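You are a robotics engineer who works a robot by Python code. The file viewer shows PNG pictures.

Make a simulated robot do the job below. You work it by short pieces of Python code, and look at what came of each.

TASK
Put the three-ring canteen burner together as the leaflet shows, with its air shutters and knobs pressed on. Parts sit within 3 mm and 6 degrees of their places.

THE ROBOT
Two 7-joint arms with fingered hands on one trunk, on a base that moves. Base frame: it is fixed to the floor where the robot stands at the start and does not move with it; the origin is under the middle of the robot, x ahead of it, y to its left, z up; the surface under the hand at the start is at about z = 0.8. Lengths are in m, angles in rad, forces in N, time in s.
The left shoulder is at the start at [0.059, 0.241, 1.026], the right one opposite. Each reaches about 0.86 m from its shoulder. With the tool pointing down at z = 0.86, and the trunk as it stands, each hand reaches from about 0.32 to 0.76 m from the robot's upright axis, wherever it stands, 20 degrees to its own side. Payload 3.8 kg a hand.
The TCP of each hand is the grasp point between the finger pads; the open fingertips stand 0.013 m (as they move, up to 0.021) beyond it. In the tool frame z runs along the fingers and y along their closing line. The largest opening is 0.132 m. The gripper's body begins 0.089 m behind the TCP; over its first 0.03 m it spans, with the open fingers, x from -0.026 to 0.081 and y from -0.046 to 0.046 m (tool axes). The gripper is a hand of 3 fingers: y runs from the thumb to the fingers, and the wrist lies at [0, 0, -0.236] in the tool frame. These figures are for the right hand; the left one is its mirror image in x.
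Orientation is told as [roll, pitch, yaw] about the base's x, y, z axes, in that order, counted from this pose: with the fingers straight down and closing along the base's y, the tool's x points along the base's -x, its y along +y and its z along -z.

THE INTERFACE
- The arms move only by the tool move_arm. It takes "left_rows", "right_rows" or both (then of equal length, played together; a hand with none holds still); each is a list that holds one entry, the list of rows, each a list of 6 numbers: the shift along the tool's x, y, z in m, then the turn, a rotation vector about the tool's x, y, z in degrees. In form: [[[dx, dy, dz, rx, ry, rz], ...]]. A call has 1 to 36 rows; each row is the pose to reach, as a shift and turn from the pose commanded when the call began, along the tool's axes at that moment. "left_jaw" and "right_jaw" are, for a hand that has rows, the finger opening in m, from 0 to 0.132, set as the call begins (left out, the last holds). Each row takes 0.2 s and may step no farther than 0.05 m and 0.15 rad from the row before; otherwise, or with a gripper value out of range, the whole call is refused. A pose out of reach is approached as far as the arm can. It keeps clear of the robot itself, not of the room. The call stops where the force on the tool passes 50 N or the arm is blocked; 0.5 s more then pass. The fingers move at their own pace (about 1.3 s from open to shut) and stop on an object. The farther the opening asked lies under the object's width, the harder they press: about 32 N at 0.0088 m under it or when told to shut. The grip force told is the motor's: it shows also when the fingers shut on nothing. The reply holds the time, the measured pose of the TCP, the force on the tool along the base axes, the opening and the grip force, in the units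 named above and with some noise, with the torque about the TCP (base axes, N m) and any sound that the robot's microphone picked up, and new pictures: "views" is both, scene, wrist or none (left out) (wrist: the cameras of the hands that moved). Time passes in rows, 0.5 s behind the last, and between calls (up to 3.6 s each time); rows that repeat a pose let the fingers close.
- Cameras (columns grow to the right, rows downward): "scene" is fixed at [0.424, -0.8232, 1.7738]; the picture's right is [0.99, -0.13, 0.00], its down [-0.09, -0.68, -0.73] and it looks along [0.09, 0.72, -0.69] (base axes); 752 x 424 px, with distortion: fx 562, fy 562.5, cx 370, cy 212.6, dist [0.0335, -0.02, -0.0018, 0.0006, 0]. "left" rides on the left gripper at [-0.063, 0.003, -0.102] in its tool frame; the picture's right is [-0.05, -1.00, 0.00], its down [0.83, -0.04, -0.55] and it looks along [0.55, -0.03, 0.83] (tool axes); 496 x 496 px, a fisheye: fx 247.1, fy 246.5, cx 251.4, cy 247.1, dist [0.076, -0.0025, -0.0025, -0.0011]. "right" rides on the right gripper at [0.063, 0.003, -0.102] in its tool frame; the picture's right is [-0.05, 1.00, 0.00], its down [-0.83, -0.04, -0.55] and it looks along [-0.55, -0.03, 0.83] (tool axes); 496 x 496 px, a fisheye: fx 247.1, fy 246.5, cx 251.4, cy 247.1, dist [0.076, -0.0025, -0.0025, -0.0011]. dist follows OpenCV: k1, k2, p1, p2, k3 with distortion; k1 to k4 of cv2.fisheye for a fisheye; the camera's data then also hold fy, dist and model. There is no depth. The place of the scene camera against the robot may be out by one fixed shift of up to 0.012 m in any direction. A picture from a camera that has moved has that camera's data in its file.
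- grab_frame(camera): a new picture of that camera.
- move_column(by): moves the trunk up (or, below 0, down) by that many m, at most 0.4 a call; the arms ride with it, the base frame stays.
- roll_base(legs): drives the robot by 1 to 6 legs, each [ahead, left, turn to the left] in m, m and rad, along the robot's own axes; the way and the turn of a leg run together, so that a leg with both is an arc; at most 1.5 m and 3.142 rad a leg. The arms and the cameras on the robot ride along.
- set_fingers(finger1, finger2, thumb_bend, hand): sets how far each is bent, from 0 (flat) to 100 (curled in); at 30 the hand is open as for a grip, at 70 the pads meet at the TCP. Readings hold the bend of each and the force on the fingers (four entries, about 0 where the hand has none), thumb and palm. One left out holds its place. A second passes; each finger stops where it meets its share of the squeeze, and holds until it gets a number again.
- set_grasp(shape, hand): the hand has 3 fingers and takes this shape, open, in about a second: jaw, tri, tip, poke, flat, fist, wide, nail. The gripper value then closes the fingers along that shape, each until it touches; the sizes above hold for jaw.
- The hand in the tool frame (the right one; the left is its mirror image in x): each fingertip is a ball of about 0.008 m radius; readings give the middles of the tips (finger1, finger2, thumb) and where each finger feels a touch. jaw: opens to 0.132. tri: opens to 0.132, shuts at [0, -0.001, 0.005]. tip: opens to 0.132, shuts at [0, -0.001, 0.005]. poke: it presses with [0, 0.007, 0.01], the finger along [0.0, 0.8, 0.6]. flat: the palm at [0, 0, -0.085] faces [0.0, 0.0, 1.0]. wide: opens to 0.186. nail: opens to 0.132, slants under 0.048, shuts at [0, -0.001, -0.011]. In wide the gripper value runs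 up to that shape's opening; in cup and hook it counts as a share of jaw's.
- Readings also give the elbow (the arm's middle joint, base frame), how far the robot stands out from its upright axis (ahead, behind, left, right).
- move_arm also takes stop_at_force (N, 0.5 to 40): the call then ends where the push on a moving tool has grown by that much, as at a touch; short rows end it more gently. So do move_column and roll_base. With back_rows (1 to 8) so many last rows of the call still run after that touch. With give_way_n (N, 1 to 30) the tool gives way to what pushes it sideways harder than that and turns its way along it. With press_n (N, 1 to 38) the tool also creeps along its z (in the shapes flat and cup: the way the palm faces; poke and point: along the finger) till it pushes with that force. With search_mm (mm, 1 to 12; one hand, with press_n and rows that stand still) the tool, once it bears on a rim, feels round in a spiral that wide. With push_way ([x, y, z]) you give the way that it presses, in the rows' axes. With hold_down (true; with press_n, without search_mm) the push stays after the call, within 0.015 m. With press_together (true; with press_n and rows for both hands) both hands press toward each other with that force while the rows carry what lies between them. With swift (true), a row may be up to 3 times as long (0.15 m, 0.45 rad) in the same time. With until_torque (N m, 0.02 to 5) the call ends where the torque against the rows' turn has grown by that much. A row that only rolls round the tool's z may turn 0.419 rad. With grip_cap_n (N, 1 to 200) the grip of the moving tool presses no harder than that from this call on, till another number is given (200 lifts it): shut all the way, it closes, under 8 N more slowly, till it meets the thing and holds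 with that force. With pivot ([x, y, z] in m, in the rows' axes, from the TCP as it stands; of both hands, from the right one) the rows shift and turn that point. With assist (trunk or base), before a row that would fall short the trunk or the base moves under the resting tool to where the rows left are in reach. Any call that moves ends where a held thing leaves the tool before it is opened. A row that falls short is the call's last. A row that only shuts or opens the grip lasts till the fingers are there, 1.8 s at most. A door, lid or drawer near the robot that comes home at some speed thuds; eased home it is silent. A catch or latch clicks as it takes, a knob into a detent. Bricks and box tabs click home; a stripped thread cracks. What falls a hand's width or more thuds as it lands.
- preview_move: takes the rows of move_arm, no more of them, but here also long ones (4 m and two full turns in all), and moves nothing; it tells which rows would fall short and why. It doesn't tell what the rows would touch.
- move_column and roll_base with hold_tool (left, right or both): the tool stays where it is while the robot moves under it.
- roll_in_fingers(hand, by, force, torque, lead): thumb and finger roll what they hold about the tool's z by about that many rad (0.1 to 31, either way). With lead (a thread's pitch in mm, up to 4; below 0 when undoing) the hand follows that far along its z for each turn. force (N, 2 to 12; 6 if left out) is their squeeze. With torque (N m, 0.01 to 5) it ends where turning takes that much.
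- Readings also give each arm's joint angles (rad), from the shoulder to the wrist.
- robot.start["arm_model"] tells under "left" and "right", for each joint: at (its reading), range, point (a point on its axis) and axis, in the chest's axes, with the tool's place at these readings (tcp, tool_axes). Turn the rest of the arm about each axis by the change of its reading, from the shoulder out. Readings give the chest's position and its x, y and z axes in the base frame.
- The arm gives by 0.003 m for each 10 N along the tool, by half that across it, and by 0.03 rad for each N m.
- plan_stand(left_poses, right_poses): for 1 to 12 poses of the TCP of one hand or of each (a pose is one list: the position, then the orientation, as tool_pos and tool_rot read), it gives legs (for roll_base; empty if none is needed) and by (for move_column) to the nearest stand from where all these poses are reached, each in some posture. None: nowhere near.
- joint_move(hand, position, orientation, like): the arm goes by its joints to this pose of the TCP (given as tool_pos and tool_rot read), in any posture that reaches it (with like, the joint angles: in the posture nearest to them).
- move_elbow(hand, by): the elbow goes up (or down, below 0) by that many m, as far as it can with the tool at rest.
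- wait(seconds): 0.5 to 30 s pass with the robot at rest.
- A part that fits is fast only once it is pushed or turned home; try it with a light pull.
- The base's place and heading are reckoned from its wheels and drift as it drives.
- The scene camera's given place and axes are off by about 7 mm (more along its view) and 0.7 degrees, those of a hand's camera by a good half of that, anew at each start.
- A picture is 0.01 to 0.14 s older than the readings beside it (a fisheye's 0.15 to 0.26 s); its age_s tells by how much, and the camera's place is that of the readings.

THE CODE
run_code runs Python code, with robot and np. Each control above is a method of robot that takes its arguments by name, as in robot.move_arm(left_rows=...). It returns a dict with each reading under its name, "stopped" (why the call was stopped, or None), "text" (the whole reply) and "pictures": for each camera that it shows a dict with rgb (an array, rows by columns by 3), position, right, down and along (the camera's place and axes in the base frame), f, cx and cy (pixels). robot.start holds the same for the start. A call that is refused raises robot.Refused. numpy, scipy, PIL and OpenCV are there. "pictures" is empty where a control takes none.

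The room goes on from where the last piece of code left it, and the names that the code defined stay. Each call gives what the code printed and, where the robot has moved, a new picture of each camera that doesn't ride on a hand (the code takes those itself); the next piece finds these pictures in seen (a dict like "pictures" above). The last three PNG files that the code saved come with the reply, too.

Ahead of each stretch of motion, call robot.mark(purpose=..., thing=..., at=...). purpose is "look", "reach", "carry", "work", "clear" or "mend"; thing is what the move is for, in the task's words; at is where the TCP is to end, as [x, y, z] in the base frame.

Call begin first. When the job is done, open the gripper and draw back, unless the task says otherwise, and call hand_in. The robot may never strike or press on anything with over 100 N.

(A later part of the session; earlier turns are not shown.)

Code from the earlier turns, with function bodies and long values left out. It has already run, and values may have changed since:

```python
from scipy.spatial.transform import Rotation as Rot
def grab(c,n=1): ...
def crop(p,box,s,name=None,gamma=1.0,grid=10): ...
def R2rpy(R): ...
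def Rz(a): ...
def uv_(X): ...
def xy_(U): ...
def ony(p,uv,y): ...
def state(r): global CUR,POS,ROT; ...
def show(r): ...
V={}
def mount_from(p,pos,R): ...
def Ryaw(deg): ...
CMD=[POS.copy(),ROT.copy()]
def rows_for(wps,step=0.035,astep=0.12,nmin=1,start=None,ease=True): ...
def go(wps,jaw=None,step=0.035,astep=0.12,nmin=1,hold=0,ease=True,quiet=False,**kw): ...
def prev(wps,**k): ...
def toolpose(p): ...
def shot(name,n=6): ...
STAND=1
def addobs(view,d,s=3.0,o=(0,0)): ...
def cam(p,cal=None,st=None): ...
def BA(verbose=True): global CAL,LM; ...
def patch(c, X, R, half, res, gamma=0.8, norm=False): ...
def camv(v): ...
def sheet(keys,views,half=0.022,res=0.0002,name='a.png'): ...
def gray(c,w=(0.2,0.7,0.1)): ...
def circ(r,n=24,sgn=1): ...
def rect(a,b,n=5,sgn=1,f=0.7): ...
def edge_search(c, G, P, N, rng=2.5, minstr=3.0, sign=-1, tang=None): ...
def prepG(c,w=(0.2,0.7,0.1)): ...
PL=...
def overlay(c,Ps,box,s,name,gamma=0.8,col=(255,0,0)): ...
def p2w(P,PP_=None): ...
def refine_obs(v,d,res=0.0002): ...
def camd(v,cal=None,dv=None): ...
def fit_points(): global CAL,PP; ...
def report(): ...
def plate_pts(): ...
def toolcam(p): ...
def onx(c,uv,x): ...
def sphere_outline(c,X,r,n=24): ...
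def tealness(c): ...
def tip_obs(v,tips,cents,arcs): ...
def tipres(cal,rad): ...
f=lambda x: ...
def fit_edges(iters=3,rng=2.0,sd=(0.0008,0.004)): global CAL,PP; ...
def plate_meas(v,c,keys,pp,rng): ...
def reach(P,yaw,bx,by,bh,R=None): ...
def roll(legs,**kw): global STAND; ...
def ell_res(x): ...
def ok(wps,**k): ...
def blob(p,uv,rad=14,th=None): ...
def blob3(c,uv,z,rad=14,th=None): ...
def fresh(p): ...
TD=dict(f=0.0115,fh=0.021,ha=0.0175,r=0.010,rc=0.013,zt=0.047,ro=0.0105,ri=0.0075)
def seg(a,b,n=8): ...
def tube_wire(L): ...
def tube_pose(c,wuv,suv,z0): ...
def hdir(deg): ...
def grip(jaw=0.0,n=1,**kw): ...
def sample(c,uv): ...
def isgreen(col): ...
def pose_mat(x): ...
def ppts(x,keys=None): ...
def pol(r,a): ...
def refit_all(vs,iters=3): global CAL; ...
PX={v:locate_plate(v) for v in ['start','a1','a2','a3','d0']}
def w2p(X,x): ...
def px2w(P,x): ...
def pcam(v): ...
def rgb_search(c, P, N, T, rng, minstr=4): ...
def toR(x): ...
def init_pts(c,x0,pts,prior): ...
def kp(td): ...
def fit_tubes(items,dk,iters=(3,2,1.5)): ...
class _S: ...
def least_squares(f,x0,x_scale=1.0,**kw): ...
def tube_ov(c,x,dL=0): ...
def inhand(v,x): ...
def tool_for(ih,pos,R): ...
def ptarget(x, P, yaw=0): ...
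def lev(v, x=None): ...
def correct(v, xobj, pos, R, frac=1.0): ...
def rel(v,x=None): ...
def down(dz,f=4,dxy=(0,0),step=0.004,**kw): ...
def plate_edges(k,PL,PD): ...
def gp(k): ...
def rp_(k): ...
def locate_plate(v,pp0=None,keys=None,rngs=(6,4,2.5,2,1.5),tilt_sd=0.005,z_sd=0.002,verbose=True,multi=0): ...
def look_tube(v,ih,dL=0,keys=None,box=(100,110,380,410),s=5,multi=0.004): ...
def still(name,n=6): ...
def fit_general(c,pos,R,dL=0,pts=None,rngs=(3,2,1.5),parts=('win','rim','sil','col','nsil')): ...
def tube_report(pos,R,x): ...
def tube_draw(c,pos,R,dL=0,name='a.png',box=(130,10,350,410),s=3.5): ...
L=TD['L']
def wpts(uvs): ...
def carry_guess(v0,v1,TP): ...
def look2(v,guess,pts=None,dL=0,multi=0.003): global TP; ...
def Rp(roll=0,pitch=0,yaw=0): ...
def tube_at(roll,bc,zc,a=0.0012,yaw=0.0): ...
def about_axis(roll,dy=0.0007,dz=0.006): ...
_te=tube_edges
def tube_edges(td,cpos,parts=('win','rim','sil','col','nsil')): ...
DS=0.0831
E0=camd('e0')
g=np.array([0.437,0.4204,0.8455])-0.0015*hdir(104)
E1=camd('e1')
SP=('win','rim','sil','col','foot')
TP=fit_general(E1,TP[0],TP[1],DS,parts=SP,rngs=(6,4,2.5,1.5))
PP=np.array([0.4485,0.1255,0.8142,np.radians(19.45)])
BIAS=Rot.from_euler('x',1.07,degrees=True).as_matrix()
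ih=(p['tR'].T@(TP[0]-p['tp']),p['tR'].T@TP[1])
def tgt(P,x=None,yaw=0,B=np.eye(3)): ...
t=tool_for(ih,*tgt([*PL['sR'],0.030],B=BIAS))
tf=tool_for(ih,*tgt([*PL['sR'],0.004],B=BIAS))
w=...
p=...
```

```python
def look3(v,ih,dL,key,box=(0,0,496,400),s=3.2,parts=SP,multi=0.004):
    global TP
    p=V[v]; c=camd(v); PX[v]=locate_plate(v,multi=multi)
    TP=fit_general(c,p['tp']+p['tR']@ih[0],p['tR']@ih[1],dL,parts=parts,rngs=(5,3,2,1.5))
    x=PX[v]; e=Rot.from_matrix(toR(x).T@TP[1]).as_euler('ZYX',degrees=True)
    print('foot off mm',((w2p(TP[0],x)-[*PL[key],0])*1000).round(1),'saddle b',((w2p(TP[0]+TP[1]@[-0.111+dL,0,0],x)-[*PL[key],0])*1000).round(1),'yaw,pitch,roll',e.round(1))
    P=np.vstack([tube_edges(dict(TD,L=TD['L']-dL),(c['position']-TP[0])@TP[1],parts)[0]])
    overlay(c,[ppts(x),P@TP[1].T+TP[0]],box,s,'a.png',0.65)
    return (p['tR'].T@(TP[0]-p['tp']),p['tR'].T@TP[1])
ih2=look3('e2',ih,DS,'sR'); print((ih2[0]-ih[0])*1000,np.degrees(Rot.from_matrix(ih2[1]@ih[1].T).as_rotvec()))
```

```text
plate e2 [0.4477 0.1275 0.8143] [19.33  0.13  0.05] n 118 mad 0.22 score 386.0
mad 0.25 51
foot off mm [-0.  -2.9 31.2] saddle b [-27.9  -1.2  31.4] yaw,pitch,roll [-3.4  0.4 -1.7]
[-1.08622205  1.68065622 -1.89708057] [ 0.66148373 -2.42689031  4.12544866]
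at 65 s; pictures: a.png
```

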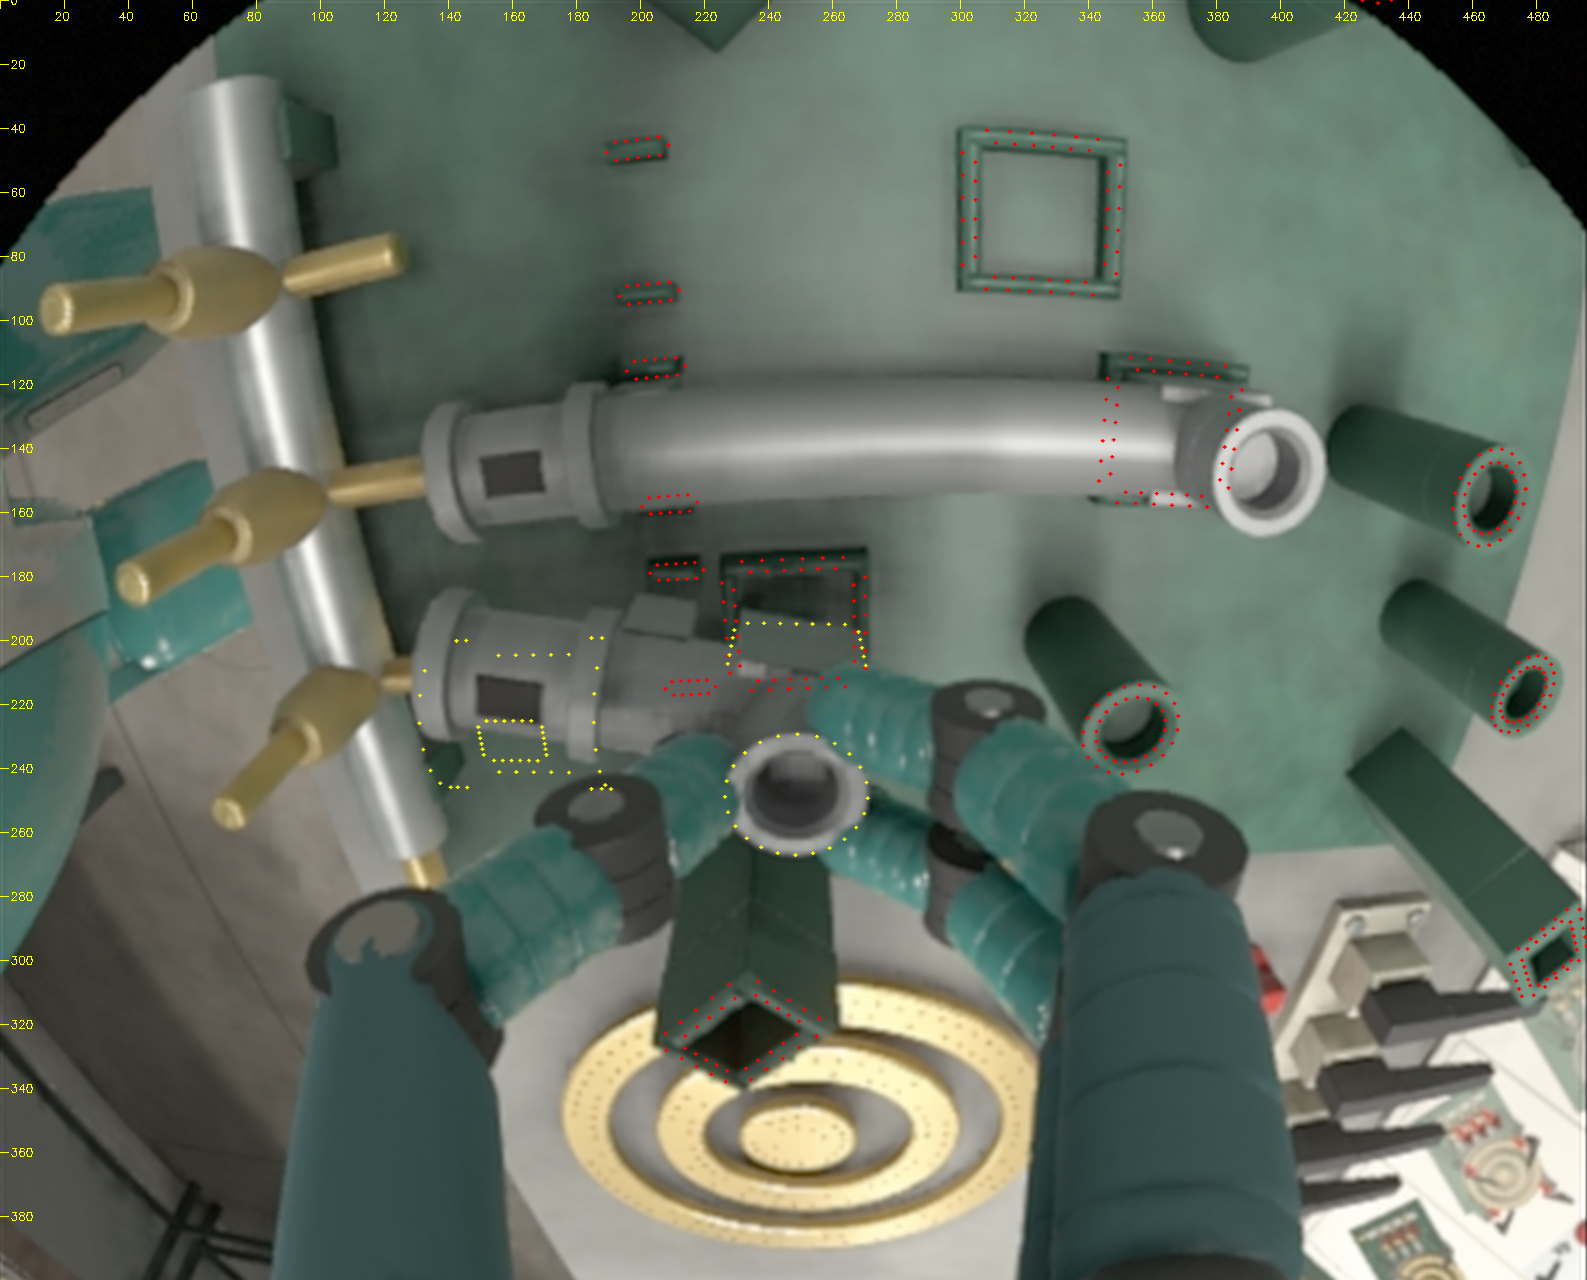

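```python
def look3(v,ih,dL,key,box=(0,0,496,400),s=3.2,parts=SP,multi=0.004,pts=None,rngs=(4,3,2,1.5)):
    global TP
    p=V[v]; c=camd(v); PX[v]=locate_plate(v,multi=multi)
    TP=fit_general(c,p['tp']+p['tR']@ih[0],p['tR']@ih[1],dL,parts=parts,rngs=rngs,pts=pts)
    x=PX[v]; e=Rot.from_matrix(toR(x).T@TP[1]).as_euler('ZYX',degrees=True)
    print('foot off mm',((w2p(TP[0],x)-[*PL[key],0])*1000).round(1),'saddle',((w2p(TP[0]+TP[1]@[-0.111+dL,0,0],x)-[*PL[key],0])*1000).round(1),'yaw,pitch,roll',e.round(1))
    P=np.vstack([tube_edges(dict(TD,L=TD['L']-dL),(c['position']-TP[0])@TP[1],parts)[0]])
    overlay(c,[ppts(x),P@TP[1].T+TP[0]],box,s,'a.png',0.65)
    return (p['tR'].T@(TP[0]-p['tp']),p['tR'].T@TP[1])
ih2=look3('e2',ih,DS,'sR',box=(110,160,310,280),s=8,pts=[((-L+DS,0,0.0275),(159,217.7)),((0,0,TD['zt']),(248.7,248.3)),((-0.012,0.012,0),(231.5,190.5))],rngs=(3,2,1.5))
print((ih2[0]-ih[0])*1000,np.degrees(Rot.from_matrix(ih2[1]@ih[1].T).as_rotvec()),CUR['right_fingertips'],CUR['right_touch'])
```

```text
plate e2 [0.4477 0.1275 0.8143] [19.33  0.13  0.05] n 118 mad 0.22 score 386.0
mad 0.26 89
foot off mm [-0.2 -2.1 31. ] saddle [-27.5   3.8  31.2] yaw,pitch,roll [-12.3   0.5  -0.8]
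[-0.36883039  1.53903524 -1.65826392] [ 0.84236865 -1.48936624 12.98371332] [[0.0118, 0.0127, 0.0044], [-0.0124, 0.0133, 0.0042], [-0.0005, -0.0133, 0.0026]] [[0.0071, 0.0099, 0.0052], [-0.0078, 0.01, 0.0046], [0.0012, -0.007, 0.0036]]
at 65 s; pictures: a.png
```

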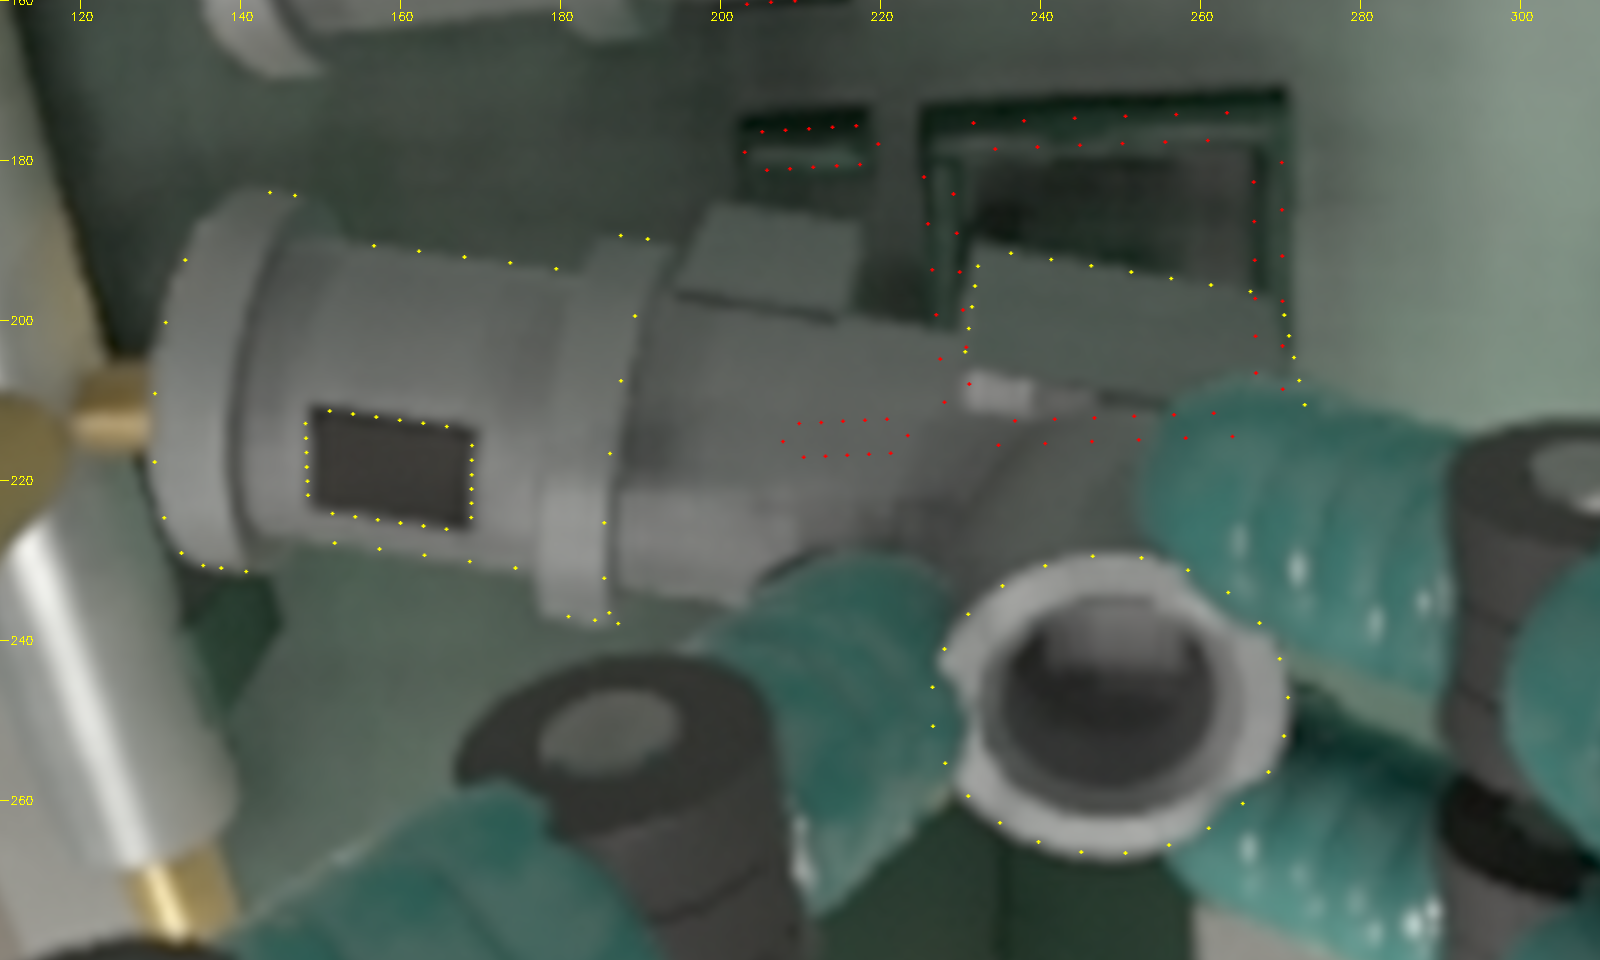

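```python
def step_to(v,ih,key,z,da=0.0003,db=0.0,B=np.eye(3)):
    p=V[v]; fresh(p); return tool_for(ih,*tgt([PL[key][0]+da,PL[key][1]+db,z],PX[v],B=B))
B=Rot.from_euler('x',0.5,degrees=True).as_matrix()
t1=step_to('e2',ih2,'sR',0.027,B=B); t=step_to('e2',ih2,'sR',0.0145,B=B)
if ok([t1,t]):
    go([t1,t],step=0.008,astep=0.1); p=still('e3'); ih3=look3('e3',ih2,DS,'sR',box=(110,160,310,280),s=8)
```

```text
t 66.2 stop None pos [0.386  0.0562 0.8704] rpy [  1.    1.3 -57.6] F [0.5, 0.8, 0.3] M [-0.02, 0.0, 0.02] w 0.0138 g 22.1 q [2.033, 1.429, -1.225, 2.475, 1.808, -1.491, 1.569] elb [0.5162, -0.2167, 1.1191]
  > right joints allow a turn about the tool's z of: [1.396, -4.538]
  err mm [ 3.3 -0.1 -0.6] deg [ 0.15  0.07 -0.31]
F [-0.7, 0.1, -0.6] M [0.03, 0.01, -0.02] w 0.0138 g 21.9
e3 tool [0.3848 0.056  0.871 ] [  0.89   1.38 -57.75] sd [0. 0. 0.]
plate e3 [0.4485 0.1266 0.8146] [19.35  0.13  0.39] n 97 mad 0.16 score 331.0
mad 0.3 89
foot off mm [ 1.1 -0.3 12.9] saddle [-26.8   0.1  13. ] yaw,pitch,roll [-0.8  0.3  0.4]
at 67 s; pictures: scene, a.png
```

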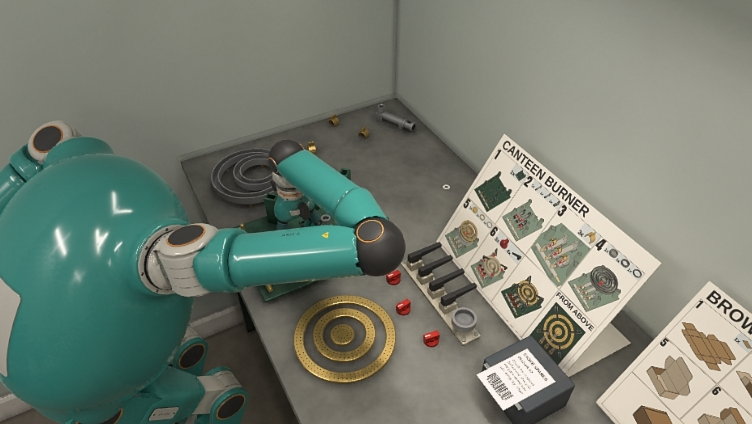

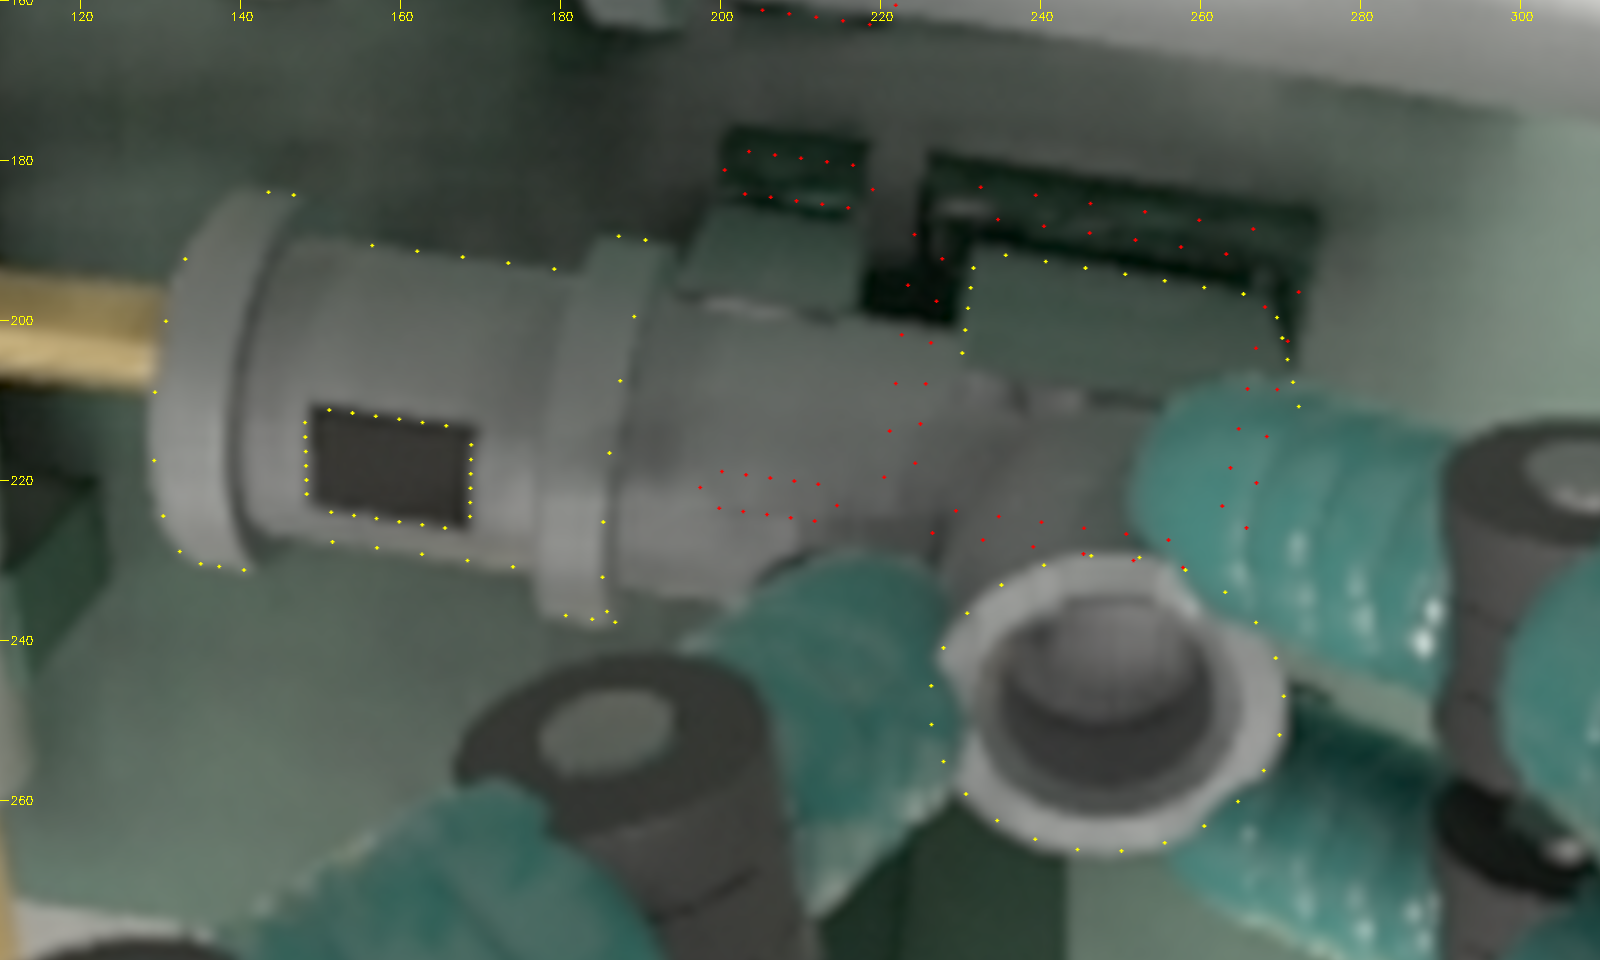

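```python
fresh(V['e3'])
def step_to(v,ih,key,z,da=0.0002,db=0.0,B=np.eye(3)):
    return tool_for(ih,*tgt([PL[key][0]+da,PL[key][1]+db,z],PX[v],B=B))
w=[step_to('e3',ih3,'sR',0.0115,B=B),step_to('e3',ih3,'sR',0.003,B=B)]
if ok(w):
    go(w,step=0.0025,stop_at_force=4,ease=False); p=still('e4'); ih4=look3('e4',ih3,DS,'sR',box=(110,160,310,280),s=8)
```

```text
t 68.5 stop stopped in row 5 (right hand): the force on the tool changed by as much as was asked; the commanded pose now lies on the row's line, as far along as the tool got pos [0.3856 0.0576 0.8626] rpy [  1.5   0.9 -56.7] F [0.3, -1.8, -0.1] M [0.01, -0.03, 0.04] w 0.0138 g 21.8 q [2.016, 1.419, -1.236, 2.487, 1.772, -1.485, 1.571] elb [0.5218, -0.2145, 1.1115]
  > right joints allow a turn about the tool's z of: [1.396, -4.538]
  > stopped in row 5 (right hand): the force on the tool changed by as much as was asked; the commanded pose now lies on the row's line, as far along as the tool got
F [-0.2, -0.6, 0.7] M [0.0, -0.04, 0.0] w 0.0138 g 21.8
e4 tool [0.3828 0.0563 0.8622] [  1.41   0.96 -56.77] sd [0. 0. 0.]
plate e4 [0.448  0.1265 0.8137] [19.34  0.06  0.21] n 104 mad 0.32 score 325.0
mad 0.19 91
foot off mm [ 0.3 -0.6  5.4] saddle [-27.6  -0.4   5.3] yaw,pitch,roll [-0.5 -0.3 -1.1]
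at 69 s; pictures: scene, a.png
```

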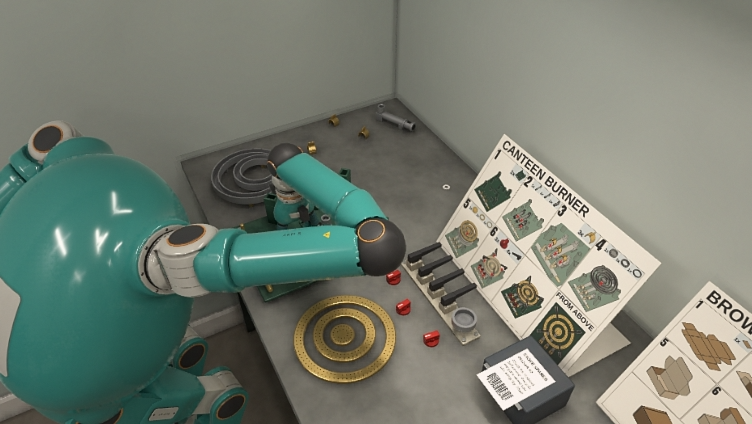

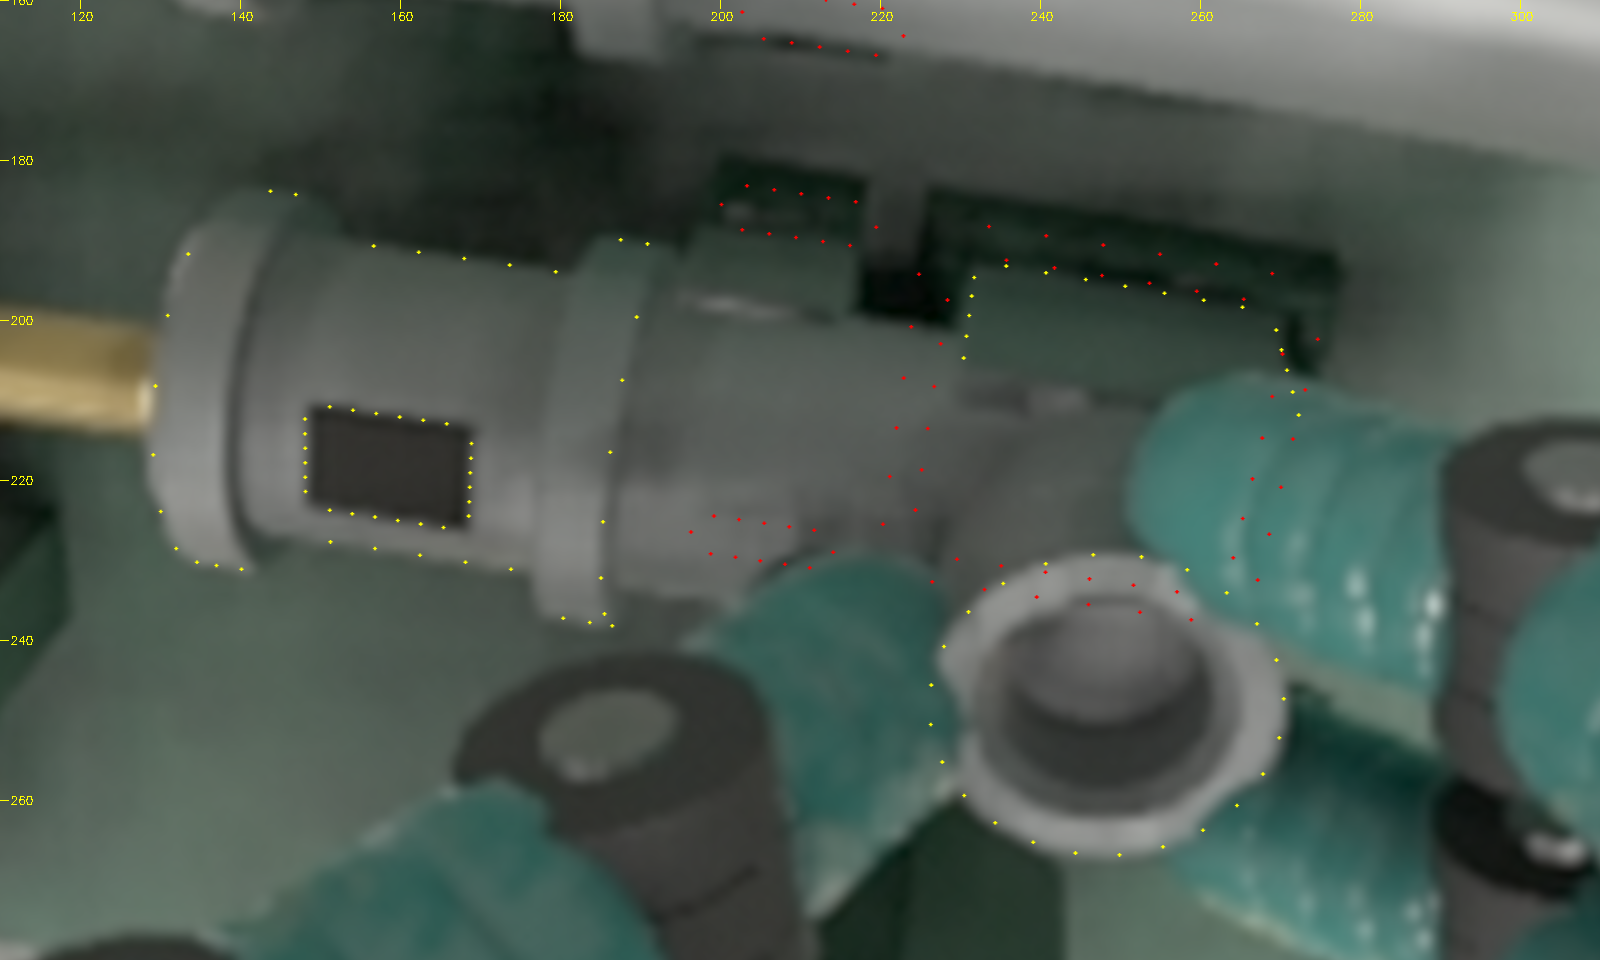

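```python
fresh(V['e4']); TPs=TP
robot.mark(purpose='clear',thing='short mixing tube',at=[0.41,0.04,0.95])
grip(0.034)
go([(CMD[0]+[0,0,0.045],CMD[1]),([0.41,0.04,0.95],Ryaw(-40))],jaw=0.04)
p=still('e5')
ihs=(p['tR'].T@(TPs[0]-p['tp']),p['tR'].T@TPs[1]); _=look3('e5',ihs,DS,'sR',box=(20,0,420,300),s=4)
```

```text
t 70.1 stop None pos [0.3855 0.0576 0.8624] rpy [  1.3   0.9 -56.7] F [0.6, -0.3, 0.2] M [0.02, -0.01, 0.0] w 0.0356 g 0.2 q [2.016, 1.419, -1.236, 2.485, 1.772, -1.485, 1.571] elb [0.5218, -0.2145, 1.1115]
  > right joints allow a turn about the tool's z of: [1.396, -4.538]
  tips [[0.0119, 0.0249, 0.0046], [-0.0128, 0.025, 0.0045], [0.0002, -0.0259, 0.0038]] [0.0, 0.0, 0.0, 0.0, 0.0, 0.1]
t 71.5 stop None pos [0.4135 0.0381 0.9509] rpy [  0.1  -0.1 -40.2] F [0.4, 0.1, -0.5] M [-0.03, 0.01, 0.0] w 0.0389 g 0.1 q [2.122, 1.518, -1.077, 2.332, 2.037, -1.684, 1.105] elb [0.508, -0.2465, 1.1402]
  > right joints allow a turn about the tool's z of: [1.92, -4.189]
  err mm [ 3.5 -1.9  0.9] deg [ 0.01 -0.08 -0.22]
F [0.1, -0.3, -0.6] M [0.01, -0.03, 0.0] w 0.0389 g 0.1
e5 tool [0.4139 0.0378 0.9506] [  0.05  -0.15 -40.26] sd [0. 0. 0.]
plate e5 [0.4495 0.1253 0.8146] [19.09 -0.46  0.21] n 124 mad 0.31 score 424.0
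mad 0.24 94
foot off mm [ 0.5 -2.7  2.1] saddle [-27.4  -1.9   2.2] yaw,pitch,roll [-1.8  0.2 -2.4]
at 72 s; pictures: scene, a.png
```

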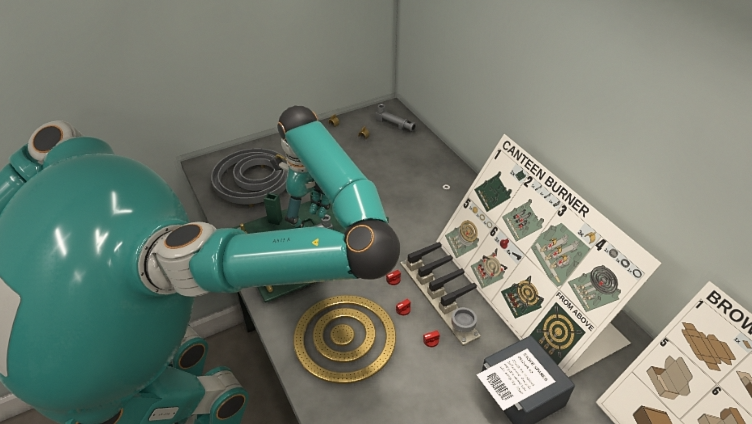

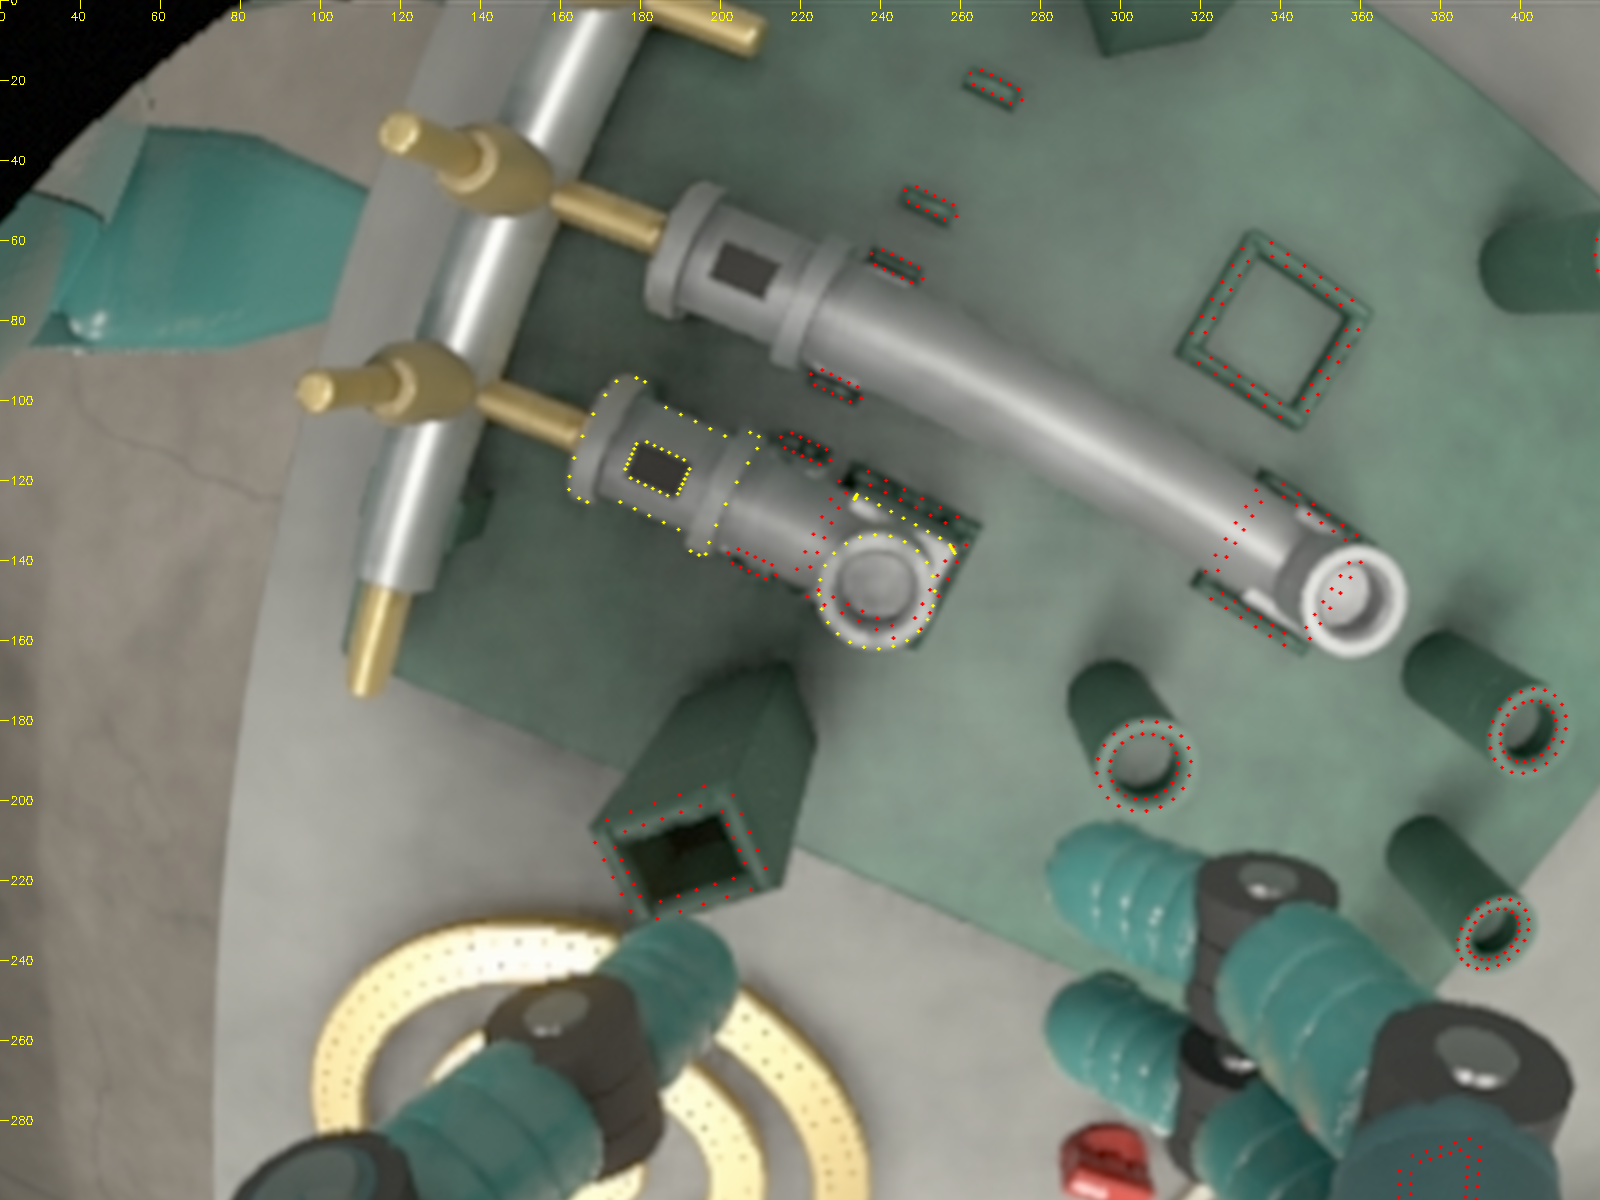

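```python
robot.mark(purpose='reach',thing='medium mixing tube',at=[0.659,0.596,0.846])
def roll(legs,**kw):
    global STAND,BASE
    b0=np.array(CUR['robot x, y, heading']); r=robot.roll_base(legs=legs,**kw); show(r); STAND+=1; b1=np.array(r['robot x, y, heading'])
    print('base',b1,np.degrees(b1[2]).round(1),uv_([b1[0],b1[1],0]).round(3),r['chest position'])
    if 'hold_tool' not in kw:
        Q=Rz(b1[2]-b0[2]); CMD[:]=[Q@(CMD[0]-[b0[0],b0[1],0])+[b1[0],b1[1],0],Q@CMD[1]]
    print('cmd-meas',((CMD[0]-POS)*1000).round(1)); return r
r=roll([[0.044,0.029,0.956]])
w=[([0.42,0.46,0.95],Ryaw(28)),([0.63,0.565,0.90],Ryaw(42)),([0.657,0.593,0.88],Ryaw(42.7))]
print(ok(w+[([0.659,0.596,0.846],Ryaw(42.7))]))
```

```text
t 75.1 stop None pos [0.2012 0.4111 0.9509] rpy [ 0.2 -0.1 14.5] F [-0.2, 0.9, -0.5] M [-0.03, 0.03, 0.01] w 0.0389 g 0.0 q [2.124, 1.517, -1.077, 2.334, 2.037, -1.686, 1.108] elb [0.4835, 0.322, 1.1404]
base [-0.006   0.0516  1.574 ] 90.2 [0.012 0.05  0.   ] [-0.0064, 0.0978, 1.0411]
cmd-meas [-4.4  0.9 -0.9]
True
at 75 s; pictures: scene
```

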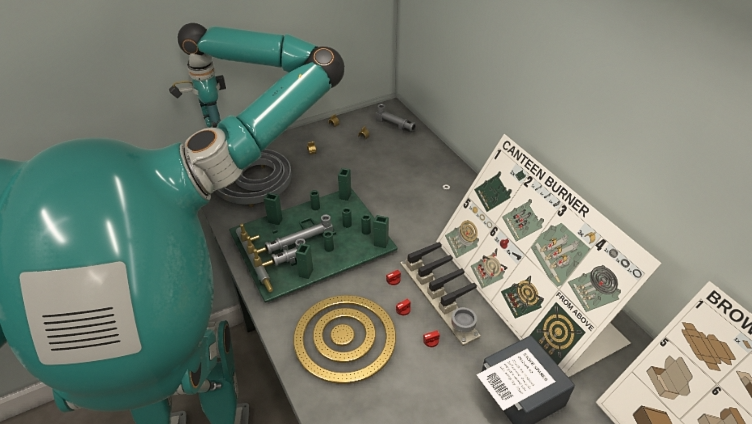

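```python
p=shot('f0'); crop(p,(0,0,496,440),3,'a.png',0.7,grid=20)
S4=grab('scene',12); crop(S4,(200,130,330,220),11,'c.png',0.7,grid=10)
CMD[0]=(CMD[0]+p['tp'])/2
w=[([0.42,0.46,0.95],Ryaw(28)),([0.625,0.56,0.905],Ryaw(42)),([0.652,0.588,0.882],Ryaw(42.7))]
go(w); p=still('f1'); crop(p,(0,0,496,440),3,'b.png',0.7,grid=20);
```

```text
f0 tool [0.199  0.411  0.9507] [ 0.19 -0.08 14.46] sd [0. 0. 0.]
t 78.9 stop None pos [0.6554 0.583  0.8838] rpy [ 0.2 -0.2 42.2] F [-1.3, 0.3, -0.1] M [0.01, 0.02, -0.02] w 0.0389 g 0.1 q [1.869, 1.459, -1.311, 0.494, 1.695, -1.663, -1.255] elb [0.4833, 0.3417, 1.088]
  > right joints allow a turn about the tool's z of: [4.189, -1.745]
  err mm [ 3.4 -5.   1.8] deg [ 0.28 -0.05 -0.53]
F [0.5, 0.2, 1.0] M [0.01, -0.01, 0.0] w 0.0389 g 0.1
f1 tool [0.6544 0.5825 0.8845] [ 0.08 -0.32 42.13] sd [0. 0. 0.]
at 79 s; pictures: scene, a.png, c.png, b.png
```

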